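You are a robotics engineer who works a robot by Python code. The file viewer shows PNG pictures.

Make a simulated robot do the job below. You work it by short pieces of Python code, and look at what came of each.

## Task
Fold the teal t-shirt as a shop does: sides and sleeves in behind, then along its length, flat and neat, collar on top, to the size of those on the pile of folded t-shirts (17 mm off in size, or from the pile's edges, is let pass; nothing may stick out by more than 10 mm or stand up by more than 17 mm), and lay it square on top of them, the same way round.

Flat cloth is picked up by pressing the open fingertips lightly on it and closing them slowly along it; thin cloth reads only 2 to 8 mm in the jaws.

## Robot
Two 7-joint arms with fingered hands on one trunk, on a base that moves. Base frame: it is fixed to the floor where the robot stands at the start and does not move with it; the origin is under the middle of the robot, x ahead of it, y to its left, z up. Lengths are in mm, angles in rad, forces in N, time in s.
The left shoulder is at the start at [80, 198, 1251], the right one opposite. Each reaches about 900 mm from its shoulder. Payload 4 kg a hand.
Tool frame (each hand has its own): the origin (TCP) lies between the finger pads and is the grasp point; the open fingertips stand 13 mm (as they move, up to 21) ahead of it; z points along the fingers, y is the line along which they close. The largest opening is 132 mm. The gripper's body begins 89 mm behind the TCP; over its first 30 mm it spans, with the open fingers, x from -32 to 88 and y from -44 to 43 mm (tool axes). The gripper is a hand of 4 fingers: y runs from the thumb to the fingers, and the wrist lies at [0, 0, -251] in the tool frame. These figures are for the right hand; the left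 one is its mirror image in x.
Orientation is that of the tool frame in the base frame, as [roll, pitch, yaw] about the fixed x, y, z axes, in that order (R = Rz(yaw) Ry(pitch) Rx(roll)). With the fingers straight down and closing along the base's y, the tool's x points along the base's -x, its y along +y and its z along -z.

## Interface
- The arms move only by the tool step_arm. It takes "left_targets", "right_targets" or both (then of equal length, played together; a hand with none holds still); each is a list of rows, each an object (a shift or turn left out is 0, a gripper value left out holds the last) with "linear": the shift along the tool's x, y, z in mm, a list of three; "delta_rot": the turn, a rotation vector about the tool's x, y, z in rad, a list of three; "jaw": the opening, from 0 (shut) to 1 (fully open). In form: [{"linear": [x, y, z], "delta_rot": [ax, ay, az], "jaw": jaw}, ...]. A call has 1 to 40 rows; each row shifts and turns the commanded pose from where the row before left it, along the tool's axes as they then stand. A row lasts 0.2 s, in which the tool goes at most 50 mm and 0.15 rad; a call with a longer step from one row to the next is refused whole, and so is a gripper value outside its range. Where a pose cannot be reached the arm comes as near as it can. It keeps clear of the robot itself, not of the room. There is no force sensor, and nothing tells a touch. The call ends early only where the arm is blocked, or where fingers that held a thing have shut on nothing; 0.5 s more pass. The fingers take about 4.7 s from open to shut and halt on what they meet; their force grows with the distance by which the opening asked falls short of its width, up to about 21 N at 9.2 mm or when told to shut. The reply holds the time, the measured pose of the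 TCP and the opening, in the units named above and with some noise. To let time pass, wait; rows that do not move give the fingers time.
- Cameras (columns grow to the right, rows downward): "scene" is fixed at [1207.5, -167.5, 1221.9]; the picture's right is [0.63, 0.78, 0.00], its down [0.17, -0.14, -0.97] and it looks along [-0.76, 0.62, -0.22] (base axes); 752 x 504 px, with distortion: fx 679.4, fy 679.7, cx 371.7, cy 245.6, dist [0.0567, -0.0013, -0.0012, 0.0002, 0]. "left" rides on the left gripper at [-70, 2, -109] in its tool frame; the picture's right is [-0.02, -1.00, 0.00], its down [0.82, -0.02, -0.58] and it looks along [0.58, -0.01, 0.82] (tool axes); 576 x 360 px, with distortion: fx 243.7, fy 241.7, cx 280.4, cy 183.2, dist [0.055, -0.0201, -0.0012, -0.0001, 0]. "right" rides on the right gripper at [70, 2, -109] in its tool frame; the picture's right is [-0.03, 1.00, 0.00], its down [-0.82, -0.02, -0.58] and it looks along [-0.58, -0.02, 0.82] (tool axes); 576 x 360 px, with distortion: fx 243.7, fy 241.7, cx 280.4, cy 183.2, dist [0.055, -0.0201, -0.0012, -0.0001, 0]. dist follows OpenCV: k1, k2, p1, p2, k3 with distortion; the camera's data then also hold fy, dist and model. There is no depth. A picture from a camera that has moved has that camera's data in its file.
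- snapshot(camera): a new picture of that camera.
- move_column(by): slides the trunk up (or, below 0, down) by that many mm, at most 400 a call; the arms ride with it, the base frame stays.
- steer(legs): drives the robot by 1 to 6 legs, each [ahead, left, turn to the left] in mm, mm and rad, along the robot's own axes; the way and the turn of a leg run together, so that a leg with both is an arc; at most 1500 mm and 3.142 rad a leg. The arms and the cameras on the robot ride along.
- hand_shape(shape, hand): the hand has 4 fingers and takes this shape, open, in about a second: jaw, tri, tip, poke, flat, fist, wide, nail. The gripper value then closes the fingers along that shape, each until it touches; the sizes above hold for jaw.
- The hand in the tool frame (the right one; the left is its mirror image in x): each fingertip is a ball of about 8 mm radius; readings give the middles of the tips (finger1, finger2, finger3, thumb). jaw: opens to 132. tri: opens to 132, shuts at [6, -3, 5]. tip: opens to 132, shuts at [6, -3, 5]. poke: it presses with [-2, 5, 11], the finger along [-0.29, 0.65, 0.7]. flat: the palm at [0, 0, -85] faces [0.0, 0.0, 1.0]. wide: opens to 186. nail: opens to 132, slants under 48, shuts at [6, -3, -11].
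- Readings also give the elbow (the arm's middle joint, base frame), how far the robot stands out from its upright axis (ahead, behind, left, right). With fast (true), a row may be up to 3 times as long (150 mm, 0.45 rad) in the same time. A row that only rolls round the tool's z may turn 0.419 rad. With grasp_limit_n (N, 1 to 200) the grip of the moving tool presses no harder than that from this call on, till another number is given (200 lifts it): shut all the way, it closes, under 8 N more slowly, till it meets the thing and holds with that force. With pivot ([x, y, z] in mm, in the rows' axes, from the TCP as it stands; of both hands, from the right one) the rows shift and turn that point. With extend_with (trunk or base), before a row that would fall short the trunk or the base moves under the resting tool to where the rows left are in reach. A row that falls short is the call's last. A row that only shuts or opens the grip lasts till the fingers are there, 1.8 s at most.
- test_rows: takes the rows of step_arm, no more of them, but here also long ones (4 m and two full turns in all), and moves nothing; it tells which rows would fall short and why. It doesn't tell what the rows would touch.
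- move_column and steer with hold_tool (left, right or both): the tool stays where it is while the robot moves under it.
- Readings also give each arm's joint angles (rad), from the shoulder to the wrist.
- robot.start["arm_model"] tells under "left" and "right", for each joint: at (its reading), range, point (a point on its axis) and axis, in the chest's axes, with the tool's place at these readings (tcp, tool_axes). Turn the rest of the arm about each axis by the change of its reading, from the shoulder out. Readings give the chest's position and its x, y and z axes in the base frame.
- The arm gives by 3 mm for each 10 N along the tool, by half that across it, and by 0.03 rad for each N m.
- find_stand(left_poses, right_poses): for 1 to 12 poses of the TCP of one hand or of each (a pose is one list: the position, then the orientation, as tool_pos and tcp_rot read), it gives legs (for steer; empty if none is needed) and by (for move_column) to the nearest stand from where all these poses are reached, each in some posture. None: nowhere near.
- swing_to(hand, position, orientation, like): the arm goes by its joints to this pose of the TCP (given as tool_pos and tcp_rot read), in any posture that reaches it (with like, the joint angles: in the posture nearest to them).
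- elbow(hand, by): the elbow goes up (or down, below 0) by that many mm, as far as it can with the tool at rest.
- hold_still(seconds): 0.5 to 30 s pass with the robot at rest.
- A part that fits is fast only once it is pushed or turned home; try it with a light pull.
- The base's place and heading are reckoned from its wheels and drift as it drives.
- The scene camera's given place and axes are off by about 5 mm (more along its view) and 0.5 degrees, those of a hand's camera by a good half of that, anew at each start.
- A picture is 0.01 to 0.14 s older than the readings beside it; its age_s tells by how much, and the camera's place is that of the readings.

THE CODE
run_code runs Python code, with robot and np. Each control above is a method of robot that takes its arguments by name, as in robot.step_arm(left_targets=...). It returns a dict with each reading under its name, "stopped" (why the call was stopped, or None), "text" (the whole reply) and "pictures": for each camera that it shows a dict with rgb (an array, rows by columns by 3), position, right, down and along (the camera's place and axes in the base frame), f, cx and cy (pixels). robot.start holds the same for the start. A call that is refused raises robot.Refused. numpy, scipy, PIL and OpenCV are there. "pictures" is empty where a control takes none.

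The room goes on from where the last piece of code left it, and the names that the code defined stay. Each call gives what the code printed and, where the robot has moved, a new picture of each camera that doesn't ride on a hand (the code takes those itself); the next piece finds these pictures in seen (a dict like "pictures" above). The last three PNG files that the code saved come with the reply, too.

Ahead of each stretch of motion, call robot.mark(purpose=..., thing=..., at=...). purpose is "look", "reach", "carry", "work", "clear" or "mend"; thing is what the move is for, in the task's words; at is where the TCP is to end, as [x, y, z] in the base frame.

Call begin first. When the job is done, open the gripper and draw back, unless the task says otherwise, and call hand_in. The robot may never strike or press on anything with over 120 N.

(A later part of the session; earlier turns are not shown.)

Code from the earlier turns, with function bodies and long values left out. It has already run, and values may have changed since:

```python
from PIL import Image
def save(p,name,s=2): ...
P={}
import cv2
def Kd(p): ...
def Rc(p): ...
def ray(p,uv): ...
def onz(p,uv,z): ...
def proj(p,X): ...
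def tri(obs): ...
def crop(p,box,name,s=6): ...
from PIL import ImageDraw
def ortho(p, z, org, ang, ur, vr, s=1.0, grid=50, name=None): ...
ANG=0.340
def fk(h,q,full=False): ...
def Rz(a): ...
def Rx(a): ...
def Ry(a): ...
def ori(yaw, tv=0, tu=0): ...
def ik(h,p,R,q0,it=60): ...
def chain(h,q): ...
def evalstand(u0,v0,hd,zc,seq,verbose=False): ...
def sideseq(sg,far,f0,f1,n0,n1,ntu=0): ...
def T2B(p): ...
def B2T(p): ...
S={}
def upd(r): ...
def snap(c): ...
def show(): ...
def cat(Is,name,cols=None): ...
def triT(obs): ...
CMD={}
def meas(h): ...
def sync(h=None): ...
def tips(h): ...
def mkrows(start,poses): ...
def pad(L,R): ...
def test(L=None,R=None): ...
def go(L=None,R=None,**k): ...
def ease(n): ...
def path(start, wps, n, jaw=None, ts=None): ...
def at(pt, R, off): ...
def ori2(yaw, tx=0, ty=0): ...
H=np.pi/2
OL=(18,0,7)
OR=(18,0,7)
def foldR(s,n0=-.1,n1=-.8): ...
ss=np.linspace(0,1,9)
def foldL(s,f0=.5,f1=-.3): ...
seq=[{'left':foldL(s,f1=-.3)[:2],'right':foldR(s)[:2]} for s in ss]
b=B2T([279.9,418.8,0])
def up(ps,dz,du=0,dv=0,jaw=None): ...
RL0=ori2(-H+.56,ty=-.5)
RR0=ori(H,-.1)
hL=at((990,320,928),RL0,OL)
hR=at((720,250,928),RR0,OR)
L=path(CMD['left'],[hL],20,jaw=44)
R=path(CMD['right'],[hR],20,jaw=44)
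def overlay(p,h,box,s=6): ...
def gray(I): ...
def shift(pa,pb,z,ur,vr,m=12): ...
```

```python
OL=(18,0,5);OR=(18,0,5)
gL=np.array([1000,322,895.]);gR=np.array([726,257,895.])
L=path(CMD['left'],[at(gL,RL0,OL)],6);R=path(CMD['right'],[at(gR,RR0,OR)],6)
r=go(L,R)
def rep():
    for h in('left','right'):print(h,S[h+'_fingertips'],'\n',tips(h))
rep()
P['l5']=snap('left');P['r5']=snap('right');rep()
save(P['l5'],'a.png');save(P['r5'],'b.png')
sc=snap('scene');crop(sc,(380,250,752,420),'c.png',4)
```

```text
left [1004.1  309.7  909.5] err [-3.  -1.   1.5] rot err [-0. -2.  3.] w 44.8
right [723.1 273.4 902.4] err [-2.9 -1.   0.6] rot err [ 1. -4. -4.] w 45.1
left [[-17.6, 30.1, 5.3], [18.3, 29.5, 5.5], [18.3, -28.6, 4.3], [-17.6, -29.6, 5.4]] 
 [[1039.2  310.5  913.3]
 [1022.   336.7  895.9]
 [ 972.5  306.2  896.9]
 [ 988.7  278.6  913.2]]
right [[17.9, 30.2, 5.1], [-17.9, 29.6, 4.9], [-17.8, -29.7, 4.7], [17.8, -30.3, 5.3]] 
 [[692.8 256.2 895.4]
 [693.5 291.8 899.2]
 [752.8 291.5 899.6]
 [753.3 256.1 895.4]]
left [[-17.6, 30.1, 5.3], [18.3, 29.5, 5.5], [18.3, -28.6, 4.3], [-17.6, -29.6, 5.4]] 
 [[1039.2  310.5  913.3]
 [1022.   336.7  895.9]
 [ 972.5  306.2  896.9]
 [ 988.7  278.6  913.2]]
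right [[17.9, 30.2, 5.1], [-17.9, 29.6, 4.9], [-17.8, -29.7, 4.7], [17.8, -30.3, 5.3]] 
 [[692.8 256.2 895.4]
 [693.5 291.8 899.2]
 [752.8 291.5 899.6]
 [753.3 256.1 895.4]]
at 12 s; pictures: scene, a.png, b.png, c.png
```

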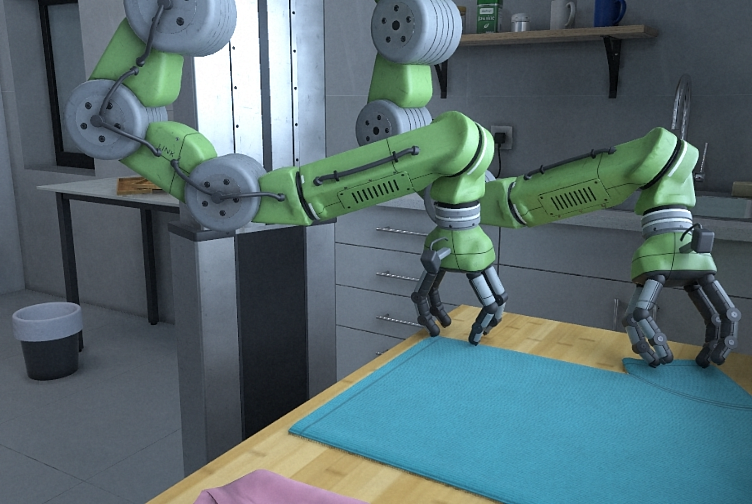

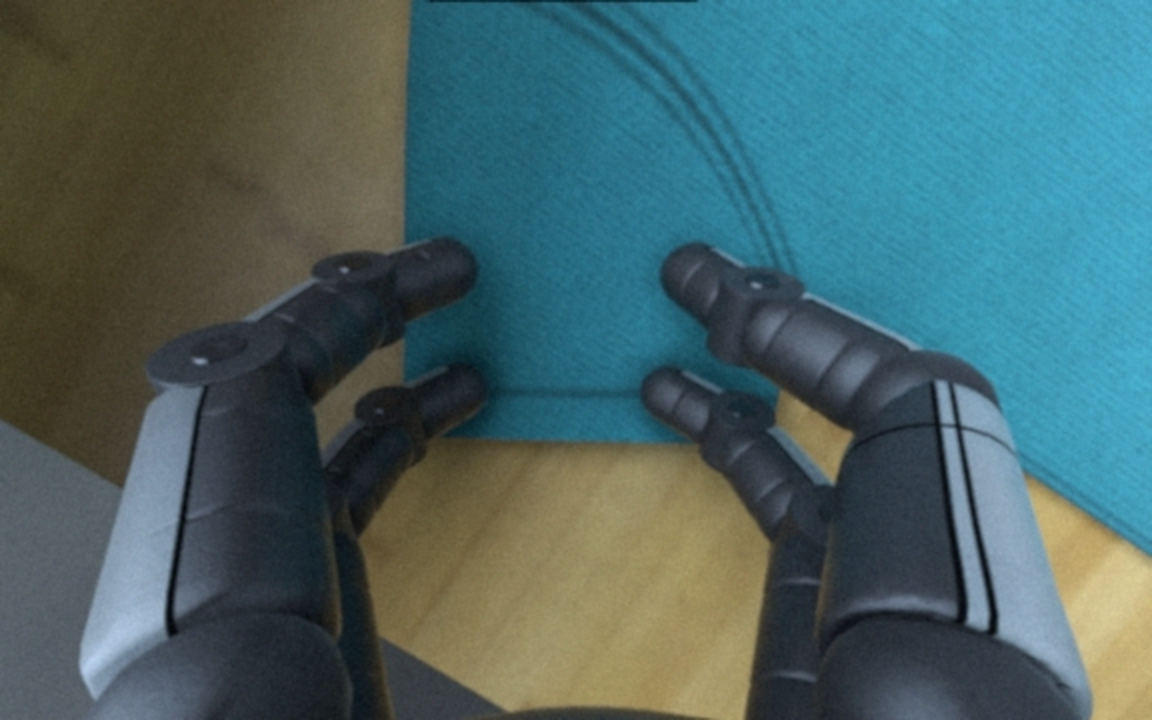

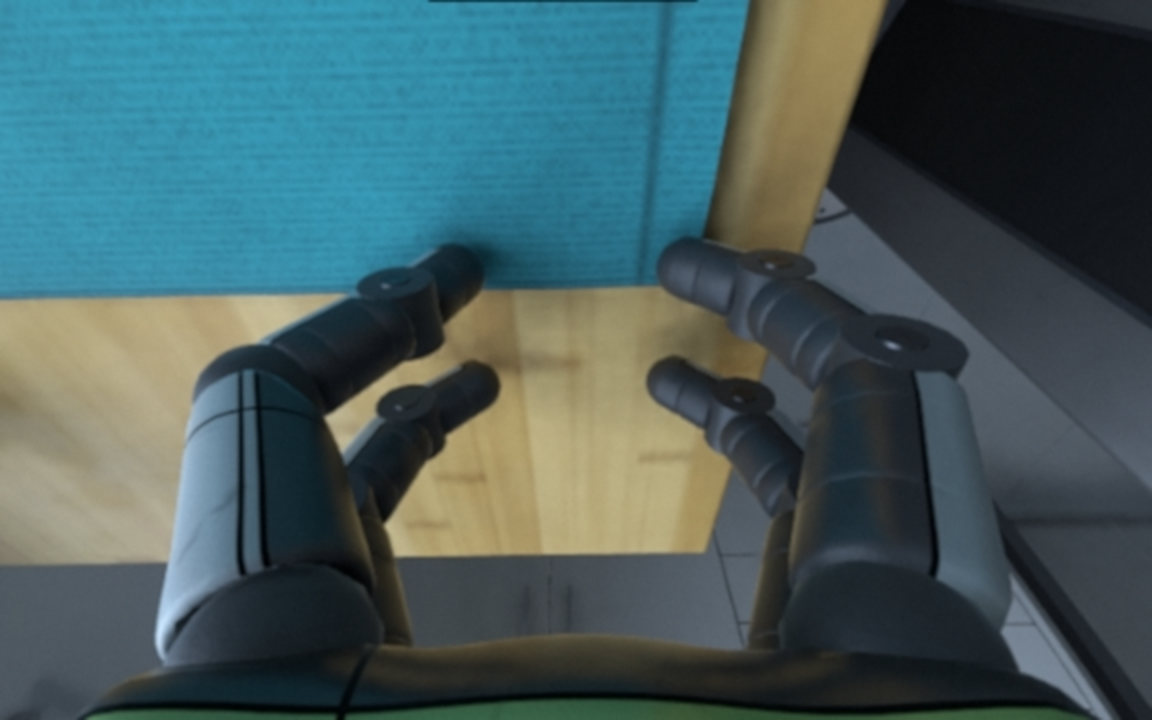

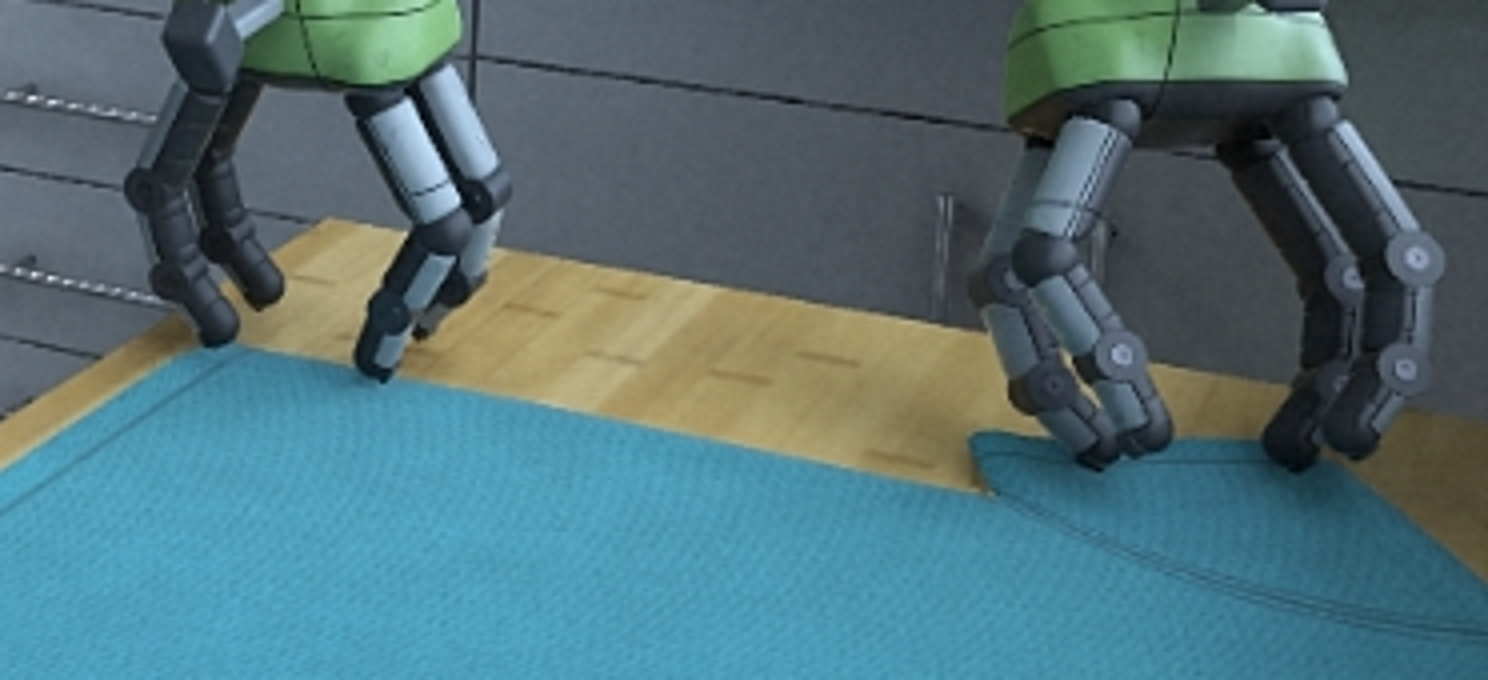

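```python
def ncc(pa,pb,z,ur,vr,sig=1.):
    o=[]
    for p in(pa,pb):
        A=np.array(ortho(p,z,(0,0),ANG,ur,vr,s=2,grid=0).convert('L'),np.float32)
        A=cv2.GaussianBlur(A,(0,0),sig)-cv2.GaussianBlur(A,(0,0),8);o.append(A)
    c=cv2.matchTemplate(o[0],o[1][6:-6,6:-6],cv2.TM_CCOEFF_NORMED);i,j=np.unravel_index(c.argmax(),c.shape)
    return round(float(c.max()),3),(int(i-6)/2,int(j-6)/2)
for z in range(876,894,2):
    print(z,'cloth R',ncc(P['r4'],P['r5'],z,(690,830),(215,245)),'table R',ncc(P['r4'],P['r5'],z,(690,735),(280,420)),'cloth L',ncc(P['l4'],P['l5'],z,(990,1070),(225,275)))
print(triT([(P['r4'],(328,123.5)),(P['r5'],(349,142))]))
```

```text
876 cloth R (0.863, (0.0, 0.5)) table R (0.605, (0.0, 1.5)) cloth L (0.724, (-1.0, -1.5))
878 cloth R (0.893, (0.0, 0.5)) table R (0.566, (0.0, 1.5)) cloth L (0.683, (-1.0, -1.5))
880 cloth R (0.913, (0.0, 0.5)) table R (0.531, (0.0, 1.0)) cloth L (0.599, (-1.0, -1.0))
882 cloth R (0.922, (0.0, 0.5)) table R (0.496, (0.0, 0.5)) cloth L (0.598, (-1.0, -1.0))
884 cloth R (0.924, (0.5, 0.5)) table R (0.631, (0.0, 0.0)) cloth L (0.598, (-0.5, -1.0))
886 cloth R (0.92, (0.5, 0.5)) table R (0.77, (0.5, -1.0)) cloth L (0.608, (-1.0, -0.5))
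888 cloth R (0.911, (0.5, 0.0)) table R (0.786, (0.5, -2.0)) cloth L (0.624, (-0.5, -0.5))
890 cloth R (0.892, (0.5, 0.0)) table R (0.772, (0.5, -3.0)) cloth L (0.615, (0.0, -0.5))
892 cloth R (0.856, (0.5, 0.0)) table R (0.726, (1.0, -3.0)) cloth L (0.571, (-0.5, 0.0))
(array([685. , 265.1, 886.8]), [0.2, 0.2])
at 12 s; pictures: none, as the robot has not moved
```

```python
sync()
gL=np.array([1000,324,890.5]);gR=np.array([725,256,890.5])
r=go(path(CMD['left'],[at(gL,RL0,OL)],2),path(CMD['right'],[at(gR,RR0,OR)],2));rep()
P['l6']=snap('left');P['r6']=snap('right')
crop(P['l6'],(160,90,420,250),'a.png',4);crop(P['r6'],(160,70,420,230),'b.png',4)
sc=snap('scene');crop(sc,(380,290,752,420),'c.png',4)
```

```text
left [1006.5  311.6  908.8] err [-0.6 -1.1  5.3] rot err [-2. -2. -5.] w 45.1
right [724.3 273.8 901.9] err [-0.7  0.4  4.6] rot err [-1.  4.  1.] w 45.1
left [[-17.6, 30.1, 5.3], [17.6, 29.1, 5.1], [17.8, -31.0, 5.0], [-17.6, -29.6, 5.4]] 
 [[1041.6  312.2  912.7]
 [1024.4  337.9  895.9]
 [ 973.2  306.4  895.8]
 [ 990.9  280.7  912.5]]
right [[18.3, 30.3, 5.0], [-17.9, 29.6, 4.9], [-17.8, -29.7, 4.7], [17.8, -30.3, 5.3]] 
 [[694.  256.1 895.2]
 [694.7 292.1 898.9]
 [754.  292.  898.9]
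 [754.6 256.7 894.8]]
at 13 s; pictures: scene, a.png, b.png, c.png
```

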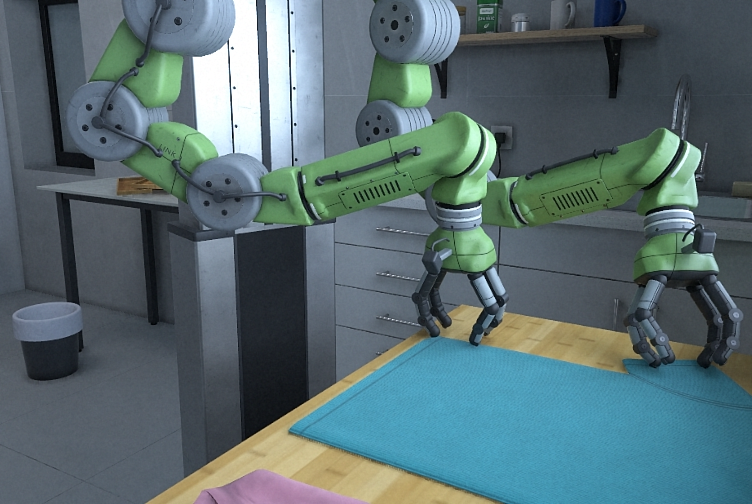

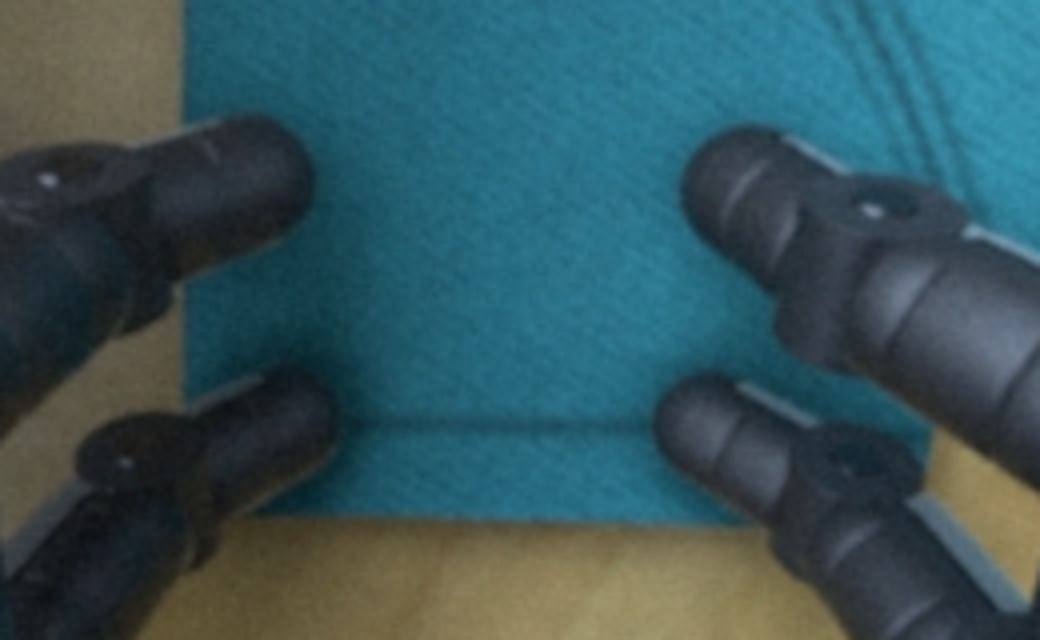

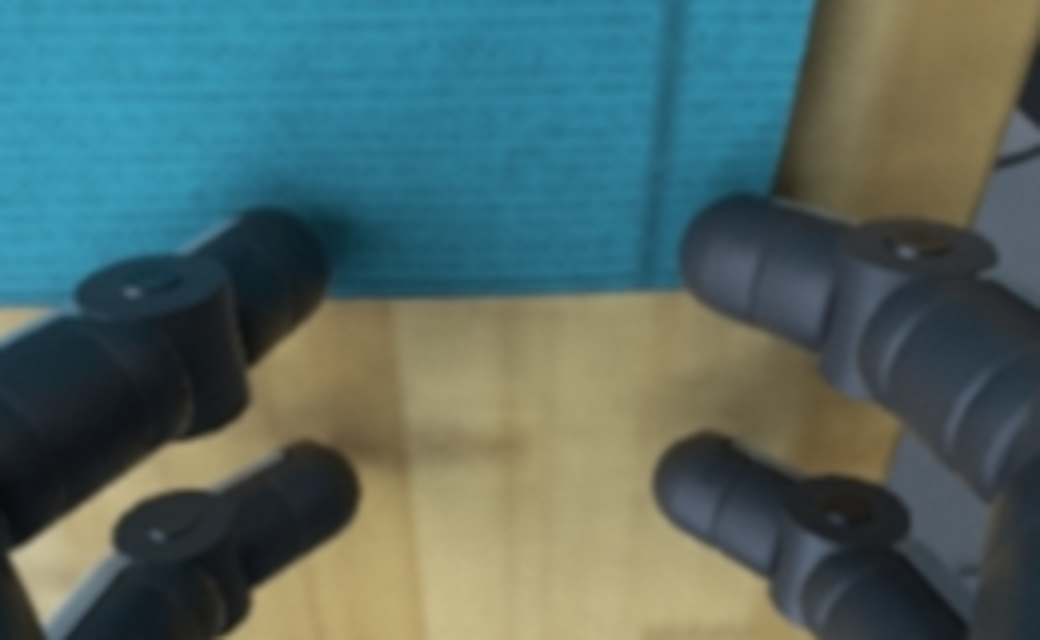

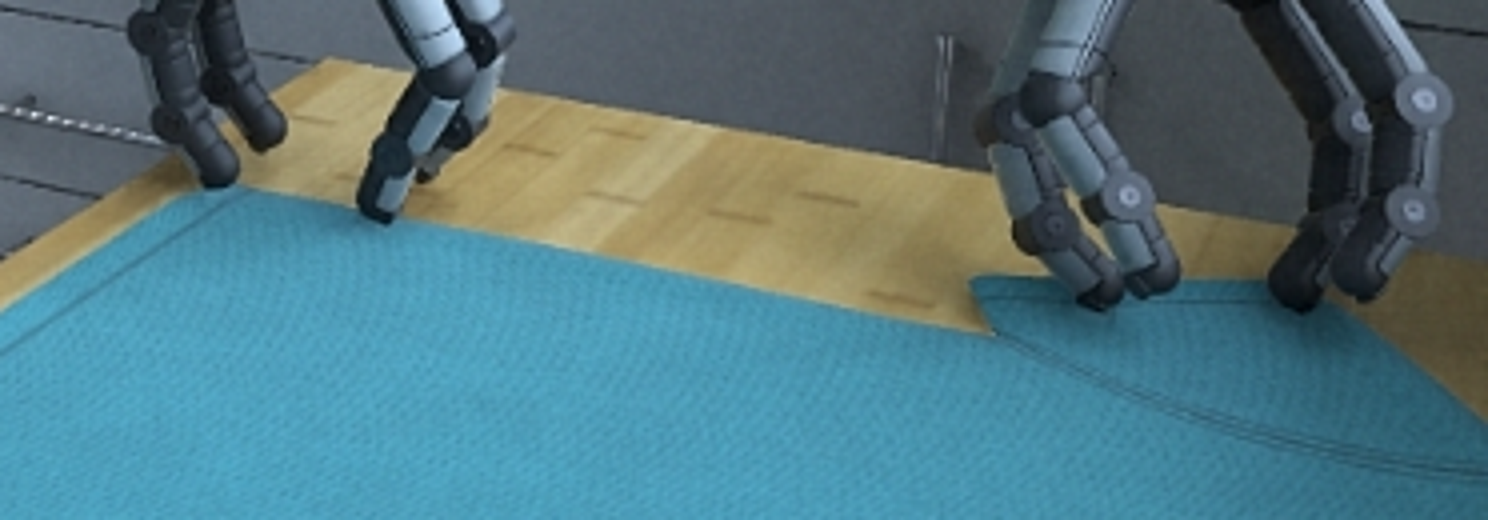

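```python
robot.mark(purpose='work',thing='teal t-shirt, pinch left cuff and hem corner',at=list(T2B(CMD['left'][0])))
gL=np.array([999.5,323.5,893.8]);gR=np.array([724.5,256.3,893.3])
ws=[44,39,34,29,24]
L=[at(gL,RL0,OL)+(w,) for w in ws]
R=[at(gR+[(44-w)/2,0,0],RR0,OR)+(w,) for w in ws]
r=go(L,R);rep()
def look(tag,lb=(160,60,420,250),rb=(160,40,420,230),sb=(380,270,752,420)):
    P['l'+tag]=snap('left');P['r'+tag]=snap('right');P['s'+tag]=snap('scene')
    crop(P['l'+tag],lb,'a.png',max(2,1100//(lb[2]-lb[0])));crop(P['r'+tag],rb,'b.png',max(2,1100//(rb[2]-rb[0])));crop(P['s'+tag],sb,'c.png',max(2,1500//(sb[2]-sb[0])))
look('7')
```

```text
left [1007.1  312.2  909.8] err [0.5 0.1 3. ] rot err [ 1. -3. -5.] w 22.9
right [734.1 273.8 900.5] err [-0.4  0.   0.4] rot err [1. 0. 4.] w 13.7
left [[-17.2, 19.3, 4.9], [18.4, 23.1, 5.9], [18.0, -20.8, 5.7], [-18.3, -19.8, 6.2]] 
 [[1032.7  307.6  913.8]
 [1019.7  335.7  895.9]
 [ 982.6  312.4  896.1]
 [1000.3  285.6  913.1]]
right [[18.0, 8.2, 2.8], [-17.7, 9.0, 1.7], [-18.0, -9.3, 2.0], [18.4, -10.7, 3.3]] 
 [[726.  256.1 895.9]
 [725.  291.5 900.6]
 [743.3 291.9 900.3]
 [744.9 255.8 895.4]]
at 14 s; pictures: scene, a.png, b.png, c.png
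```

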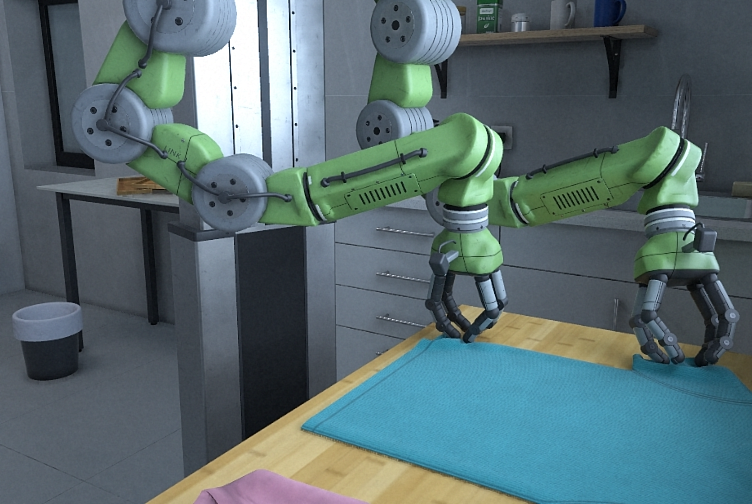

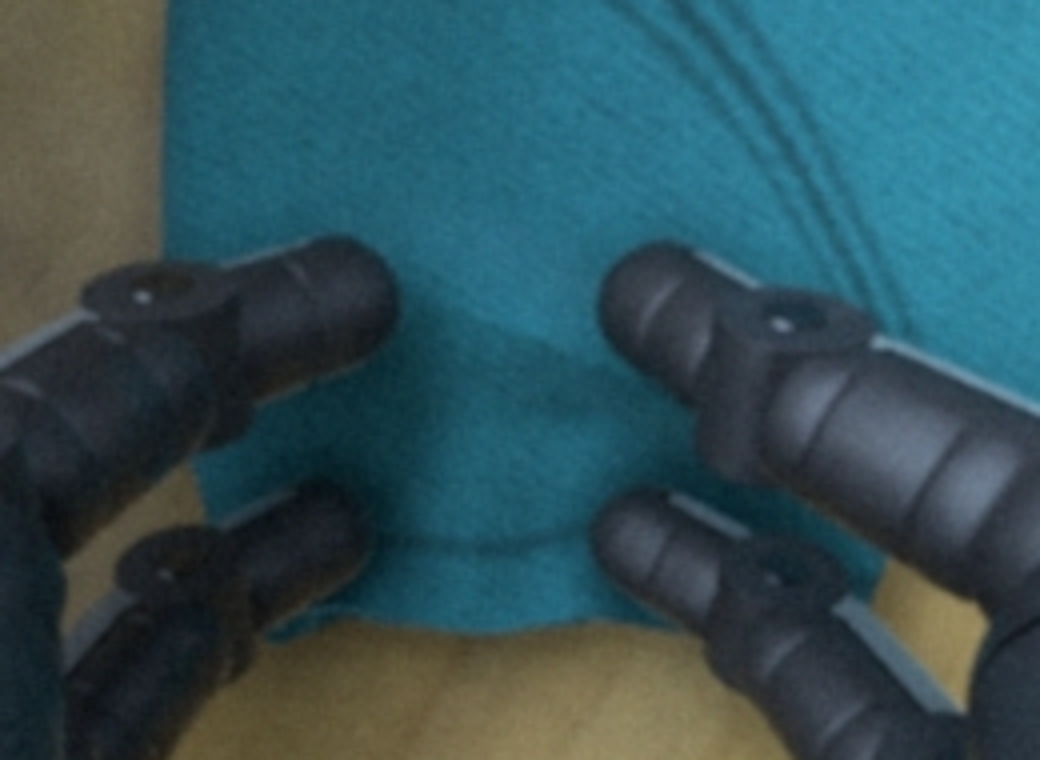

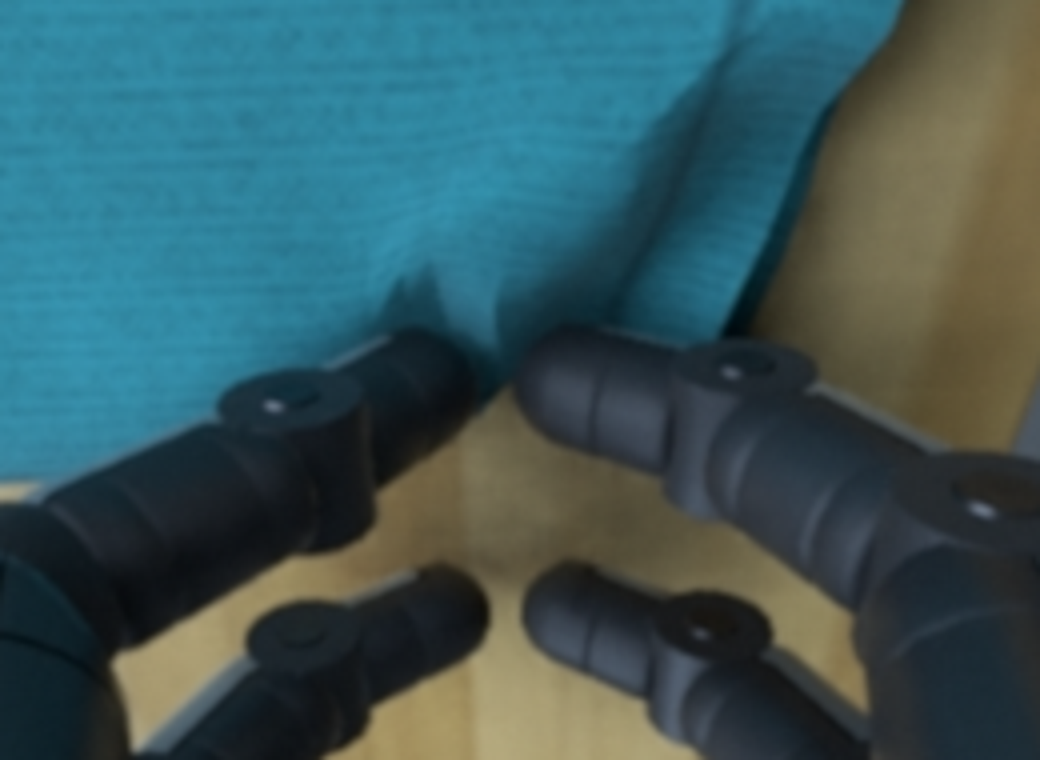

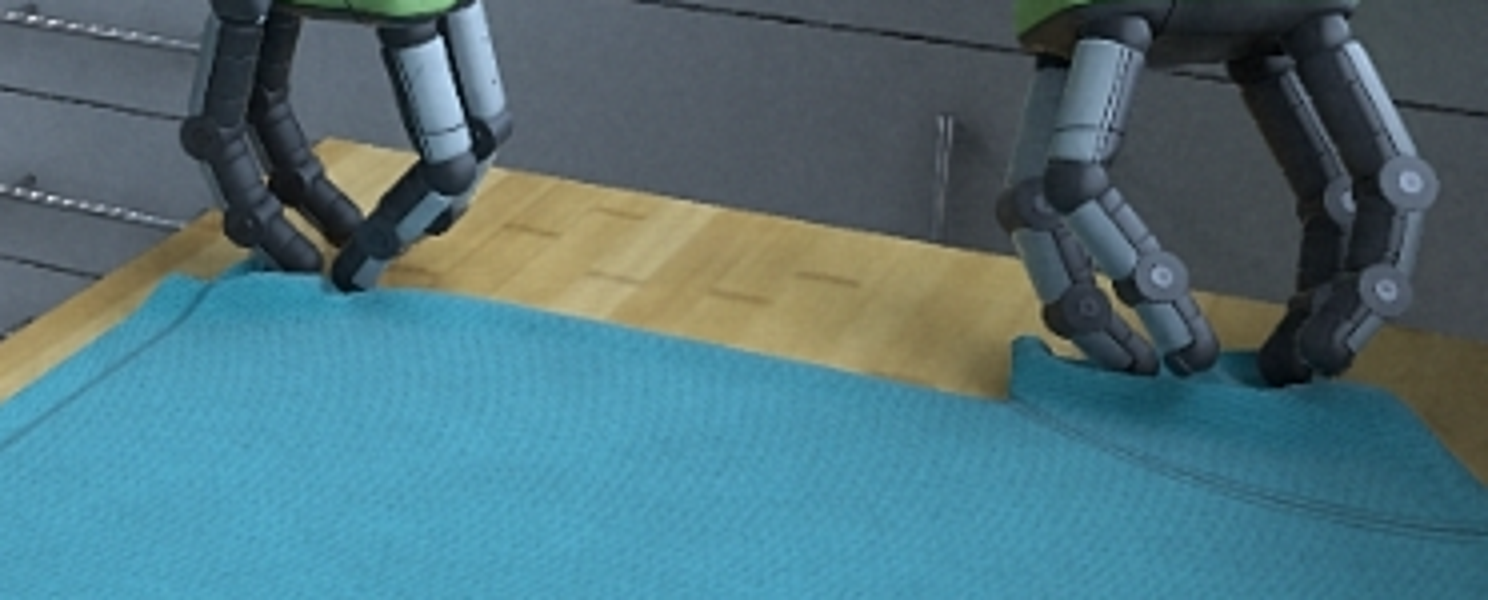

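```python
save(P['r7'],'a.png');save(P['l7'],'b.png')
cat([ortho(P['s7'],886,(0,0),ANG,(640,1100),(-100,420),s=1.5,grid=20),ortho(P['r7'],886,(0,0),ANG,(640,900),(150,400),s=2.6,grid=20)],'c.png')
print(r['text'])
```

```text
t: 14.3
left_tool_pos: [845.3, 630.2, 909.8]
left_tcp_rot: [3.138, 0.501, 2.464]
left_width: 22.9
left_shape: jaw
left_fingertips: [[-17.2, 19.3, 4.9], [18.4, 23.1, 5.9], [18.0, -20.8, 5.7], [-18.3, -19.8, 6.2]]
left_joint angles: [0.239, -0.241, 0.969, 1.196, 1.012, -1.937, 1.372]
left_elbow: [458.0, 638.0, 1060.0]
right_tool_pos: [600.8, 502.9, 900.5]
right_tcp_rot: [-3.142, 0.101, -1.227]
right_width: 13.7
right_shape: jaw
right_fingertips: [[18.0, 8.2, 2.8], [-17.7, 9.0, 1.7], [-18.0, -9.3, 2.0], [18.4, -10.7, 3.3]]
right_joint angles: [-0.812, -0.559, 1.375, 1.061, 2.384, 2.314, -0.372]
right_elbow: [397.0, 263.0, 1093.0]
left joints allow a turn about the tool's z of: [4.538, -1.745]
right joints allow a turn about the tool's z of: [3.665, -2.618]
trunk travel left (down, up): [-736.0, 104.0]
robot x, y, heading: [279.9, 418.8, -0.015]
stands out: [610.0, 280.0, 350.0, 350.0]
chest position: [280.5, 420.6, 1324.1]
chest axes: [[0.9999, -0.0144, -0.0008], [0.0144, 0.9999, -0.0005], [0.0008, 0.0005, 1.0]]
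at 14 s; pictures: a.png, b.png, c.png
```

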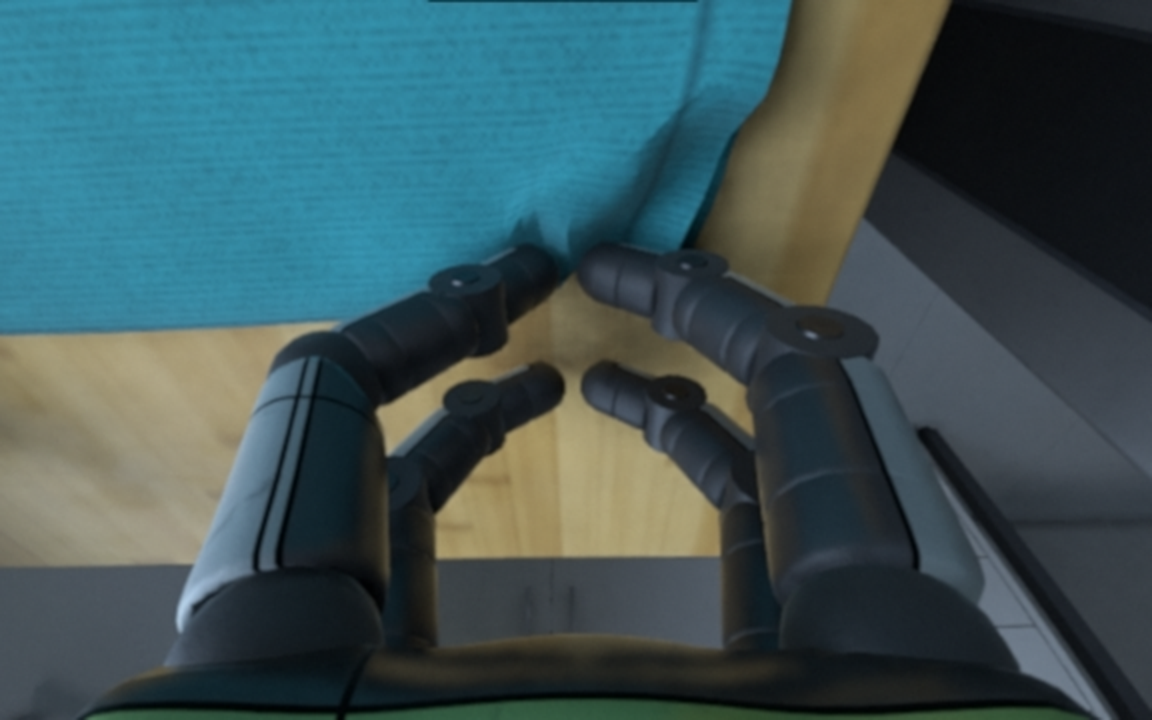

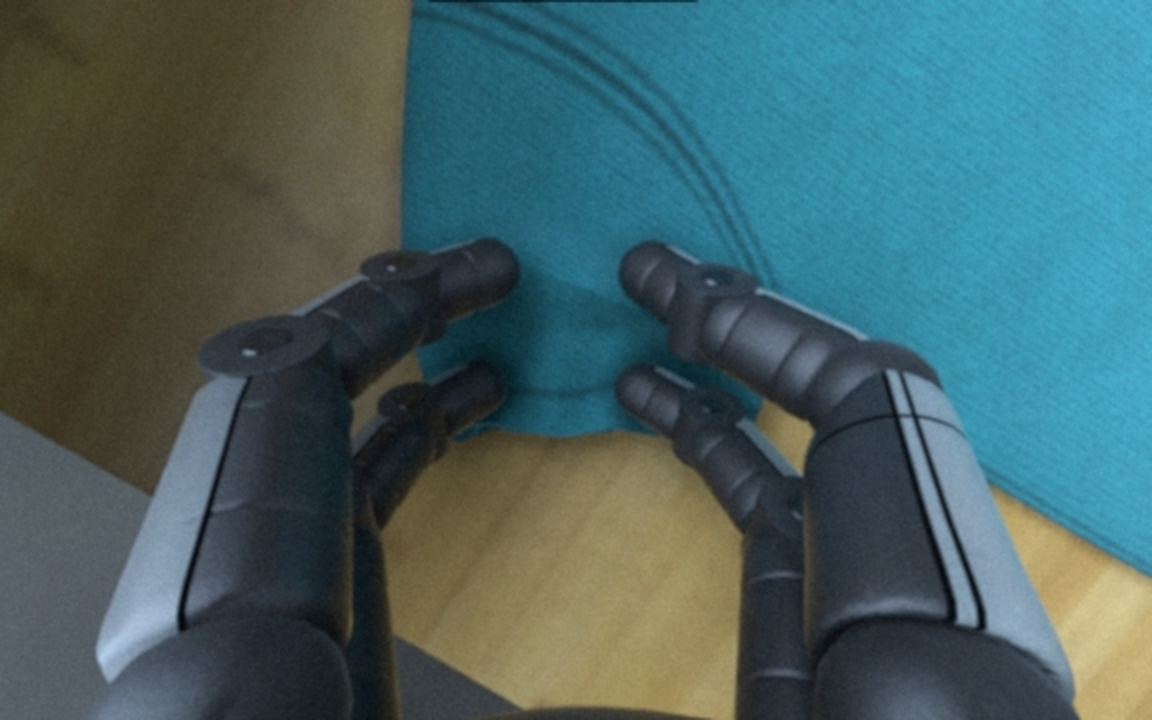

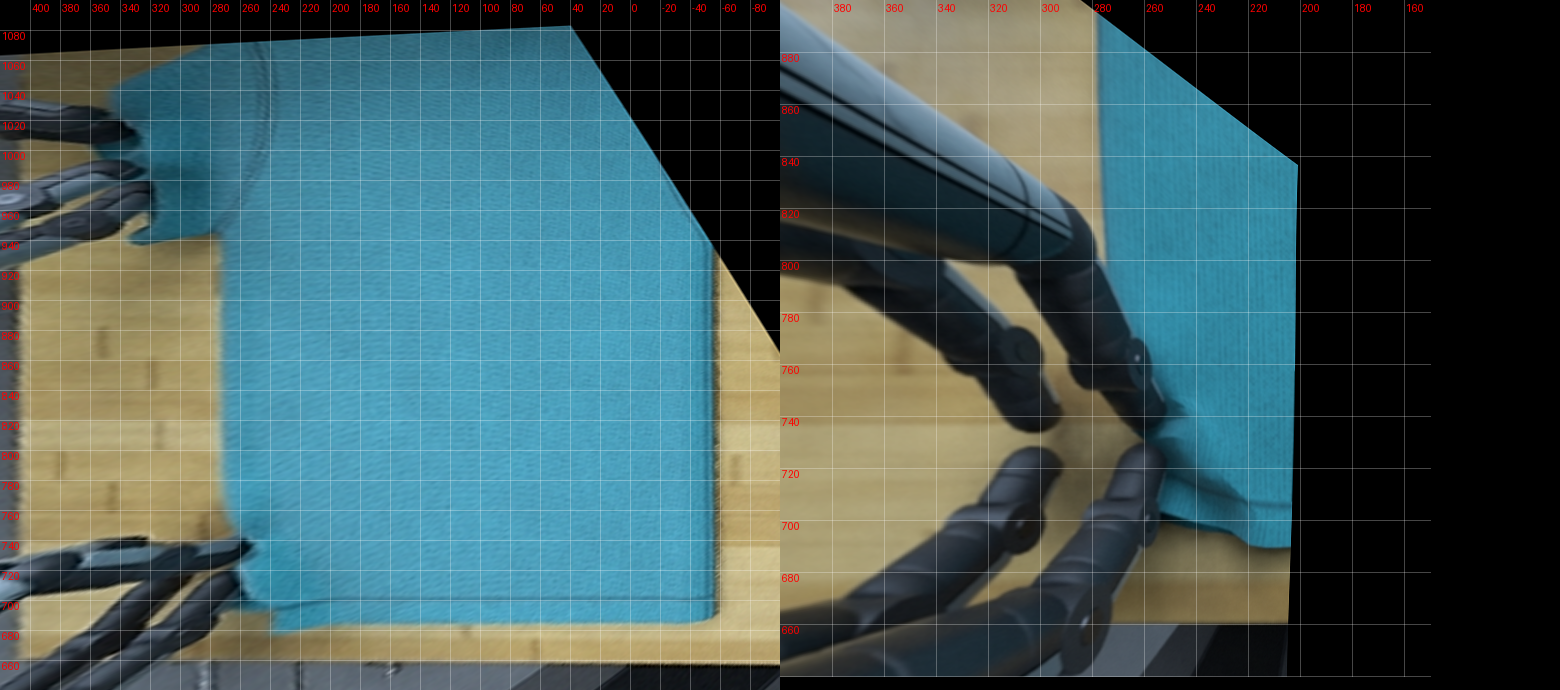

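```python
ws=[19,14,9,4,0,0,0]
L=[at(gL+[0,0,.5],RL0,OL)+(w,) for w in ws]
R=[CMD['right']+(w,) for w in ws]
r=go(L,R);rep()
look('8')
```

```text
left [1007.3  312.2  909.4] err [0.6 0.  2.1] rot err [ 3. -2. -6.] w 0.0
right [734.3 273.7 900.5] err [-0.2 -0.   0.4] rot err [-1. -2.  4.] w 6.3
left [[-17.8, 5.2, 6.4], [18.8, 4.4, 6.4], [17.9, -10.5, 5.2], [-18.7, -3.0, 5.6]] 
 [[1021.5  299.   912.3]
 [1004.   325.9  894.8]
 [ 991.4  317.9  896.2]
 [1014.7  294.3  913.4]]
right [[17.7, 6.8, 2.8], [-18.1, 4.9, 2.1], [-17.6, -5.7, 2.2], [17.0, -6.5, 2.8]] 
 [[727.6 256.3 896. ]
 [729.3 291.9 900.2]
 [739.9 291.4 900.1]
 [740.9 257.1 896. ]]
at 18 s; pictures: scene, a.png, b.png, c.png
```

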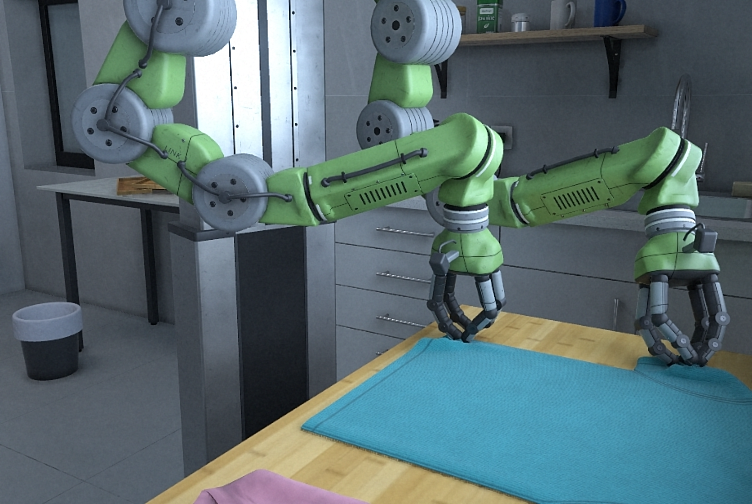

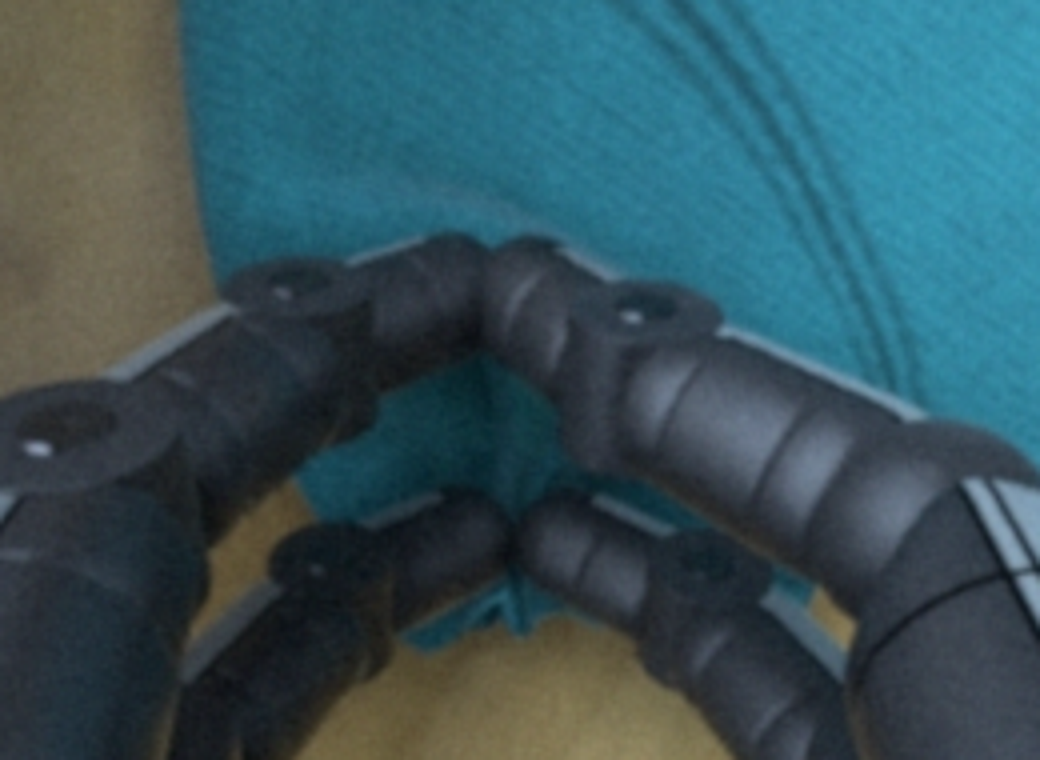

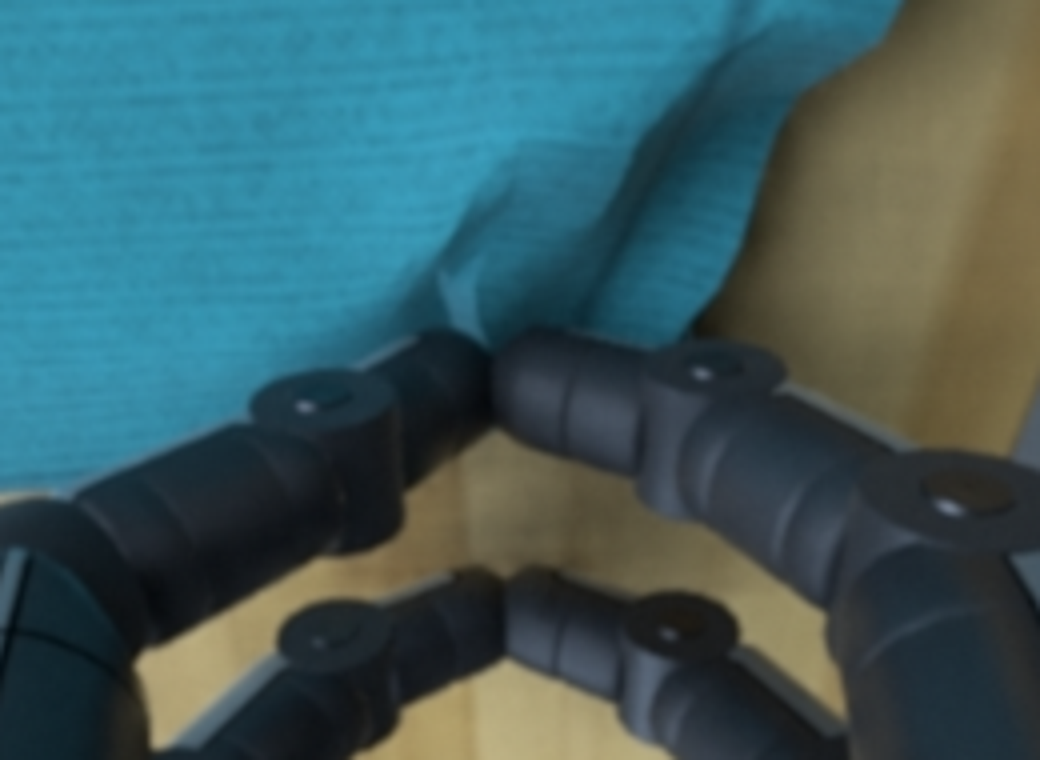

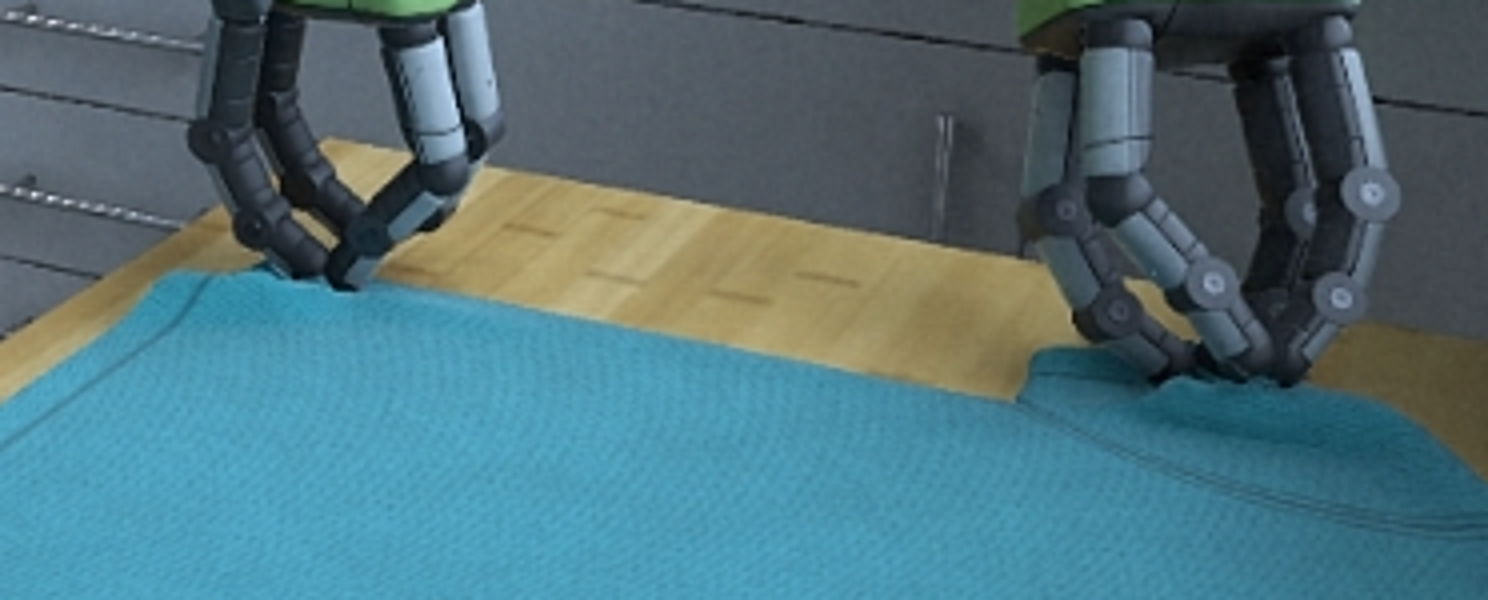

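```python
robot.mark(purpose='work',thing='teal t-shirt, fold left side in',at=list(T2B([1000,75,925])))
L=path(CMD['left'],[up(CMD['left'],25,0,-6)[:2]],5);R=path(CMD['right'],[up(CMD['right'],20,0,-4)[:2]],5)
r=go(L,R);rep()
look('9',lb=(100,0,480,280),rb=(100,0,480,280))
```

```text
STOPPED stopped in row 5 (right hand): the held thing left the tool; the commanded pose is now the measured one
t: 19.5
left_tool_pos: [847.3, 624.9, 932.3]
left_tcp_rot: [-3.142, 0.499, 2.464]
left_width: 0.0
left_shape: jaw
left_fingertips: [[-17.8, 5.2, 6.4], [18.8, 4.4, 6.4], [17.9, -10.5, 5.2], [-18.7, -3.0, 5.6]]
left_joint angles: [0.225, -0.246, 1.028, 1.19, 1.044, -2.002, 1.436]
left_elbow: [462.9, 638.0, 1068.0]
right_tool_pos: [602.6, 499.5, 919.7]
right_tcp_rot: [-3.142, 0.101, -1.227]
right_width: 0.0
right_shape: jaw
right_fingertips: [[18.3, 4.4, 5.1], [-18.2, 4.9, 4.7], [-17.7, -5.6, 4.9], [17.8, -6.3, 5.3]]
right_joint angles: [-0.801, -0.581, 1.443, 1.052, 2.339, 2.381, -0.424]
right_elbow: [398.0, 263.0, 1102.0]
left joints allow a turn about the tool's z of: [4.538, -1.745]
right joints allow a turn about the tool's z of: [3.665, -2.618]
trunk travel left (down, up): [-733.0, 107.0]
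robot x, y, heading: [279.8, 418.7, -0.015]
stands out: [600.0, 280.0, 350.0, 350.0]
chest position: [281.4, 420.8, 1324.0]
chest axes: [[0.9999, -0.0145, -0.0016], [0.0145, 0.9999, -0.0007], [0.0016, 0.0007, 1.0]]
stopped in row 5 (right hand): the held thing left the tool; the commanded pose is now the measured one
left [1007.2  306.6  932.3] err [ 0.6  0.4 -0. ] rot err [ 1.  0. -7.] w 0.0
right [734.7 269.9 919.7] err [ 0.2  0.2 -0.4] rot err [1. 0. 4.] w 0.0
left [[-17.8, 5.2, 6.4], [18.8, 4.4, 6.4], [17.9, -10.5, 5.2], [-18.7, -3.0, 5.6]] 
 [[1021.4  293.4  935.2]
 [1003.9  320.3  917.7]
 [ 991.3  312.3  919.2]
 [1014.7  288.7  936.3]]
right [[18.3, 4.4, 5.1], [-18.2, 4.9, 4.7], [-17.7, -5.6, 4.9], [17.8, -6.3, 5.3]] 
 [[730.3 252.2 912.8]
 [729.7 288.5 916.9]
 [740.2 288.1 916.6]
 [741.  252.8 912.6]]
at 21 s; pictures: scene, a.png, b.png, c.png
```

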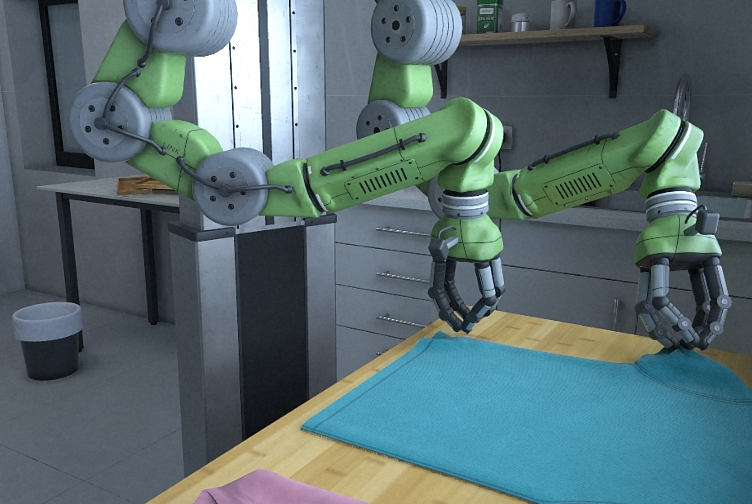

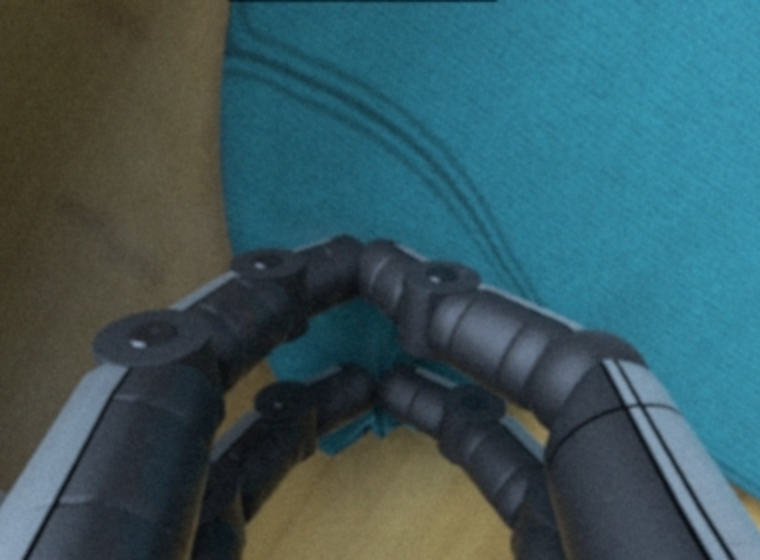

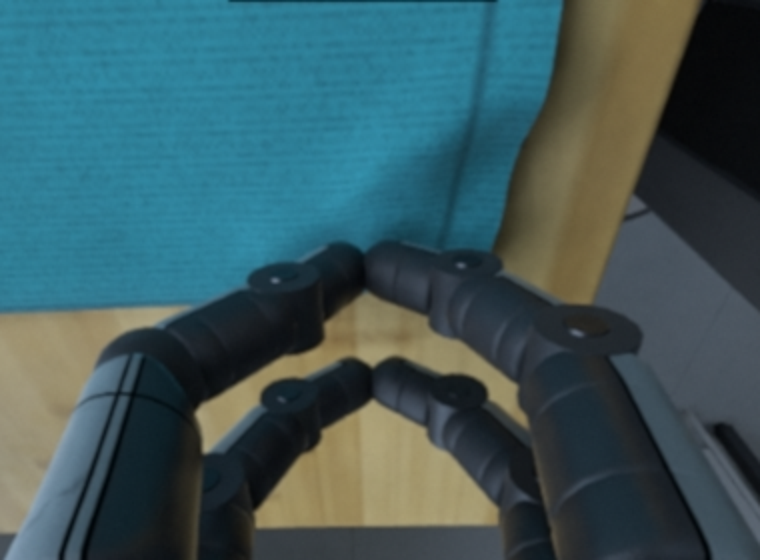

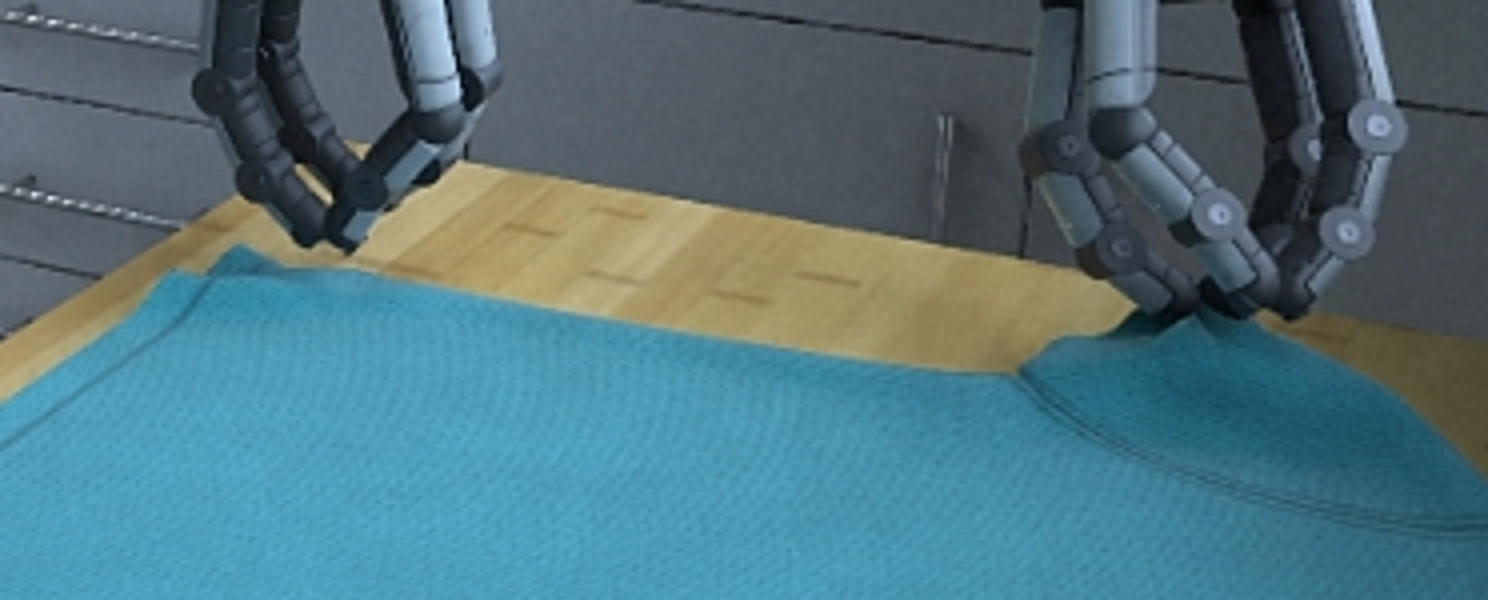

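```python
save(P['r9'],'a.png')
cat([ortho(P['s9'],887,(0,0),ANG,(640,1100),(-100,420),s=1.5,grid=20),ortho(P['r9'],887,(0,0),ANG,(640,900),(150,400),s=2.6,grid=20)],'b.png')
crop(P['s9'],(390,305,520,385),'c.png',10)
```

```text
at 21 s; pictures: a.png, b.png, c.png
```

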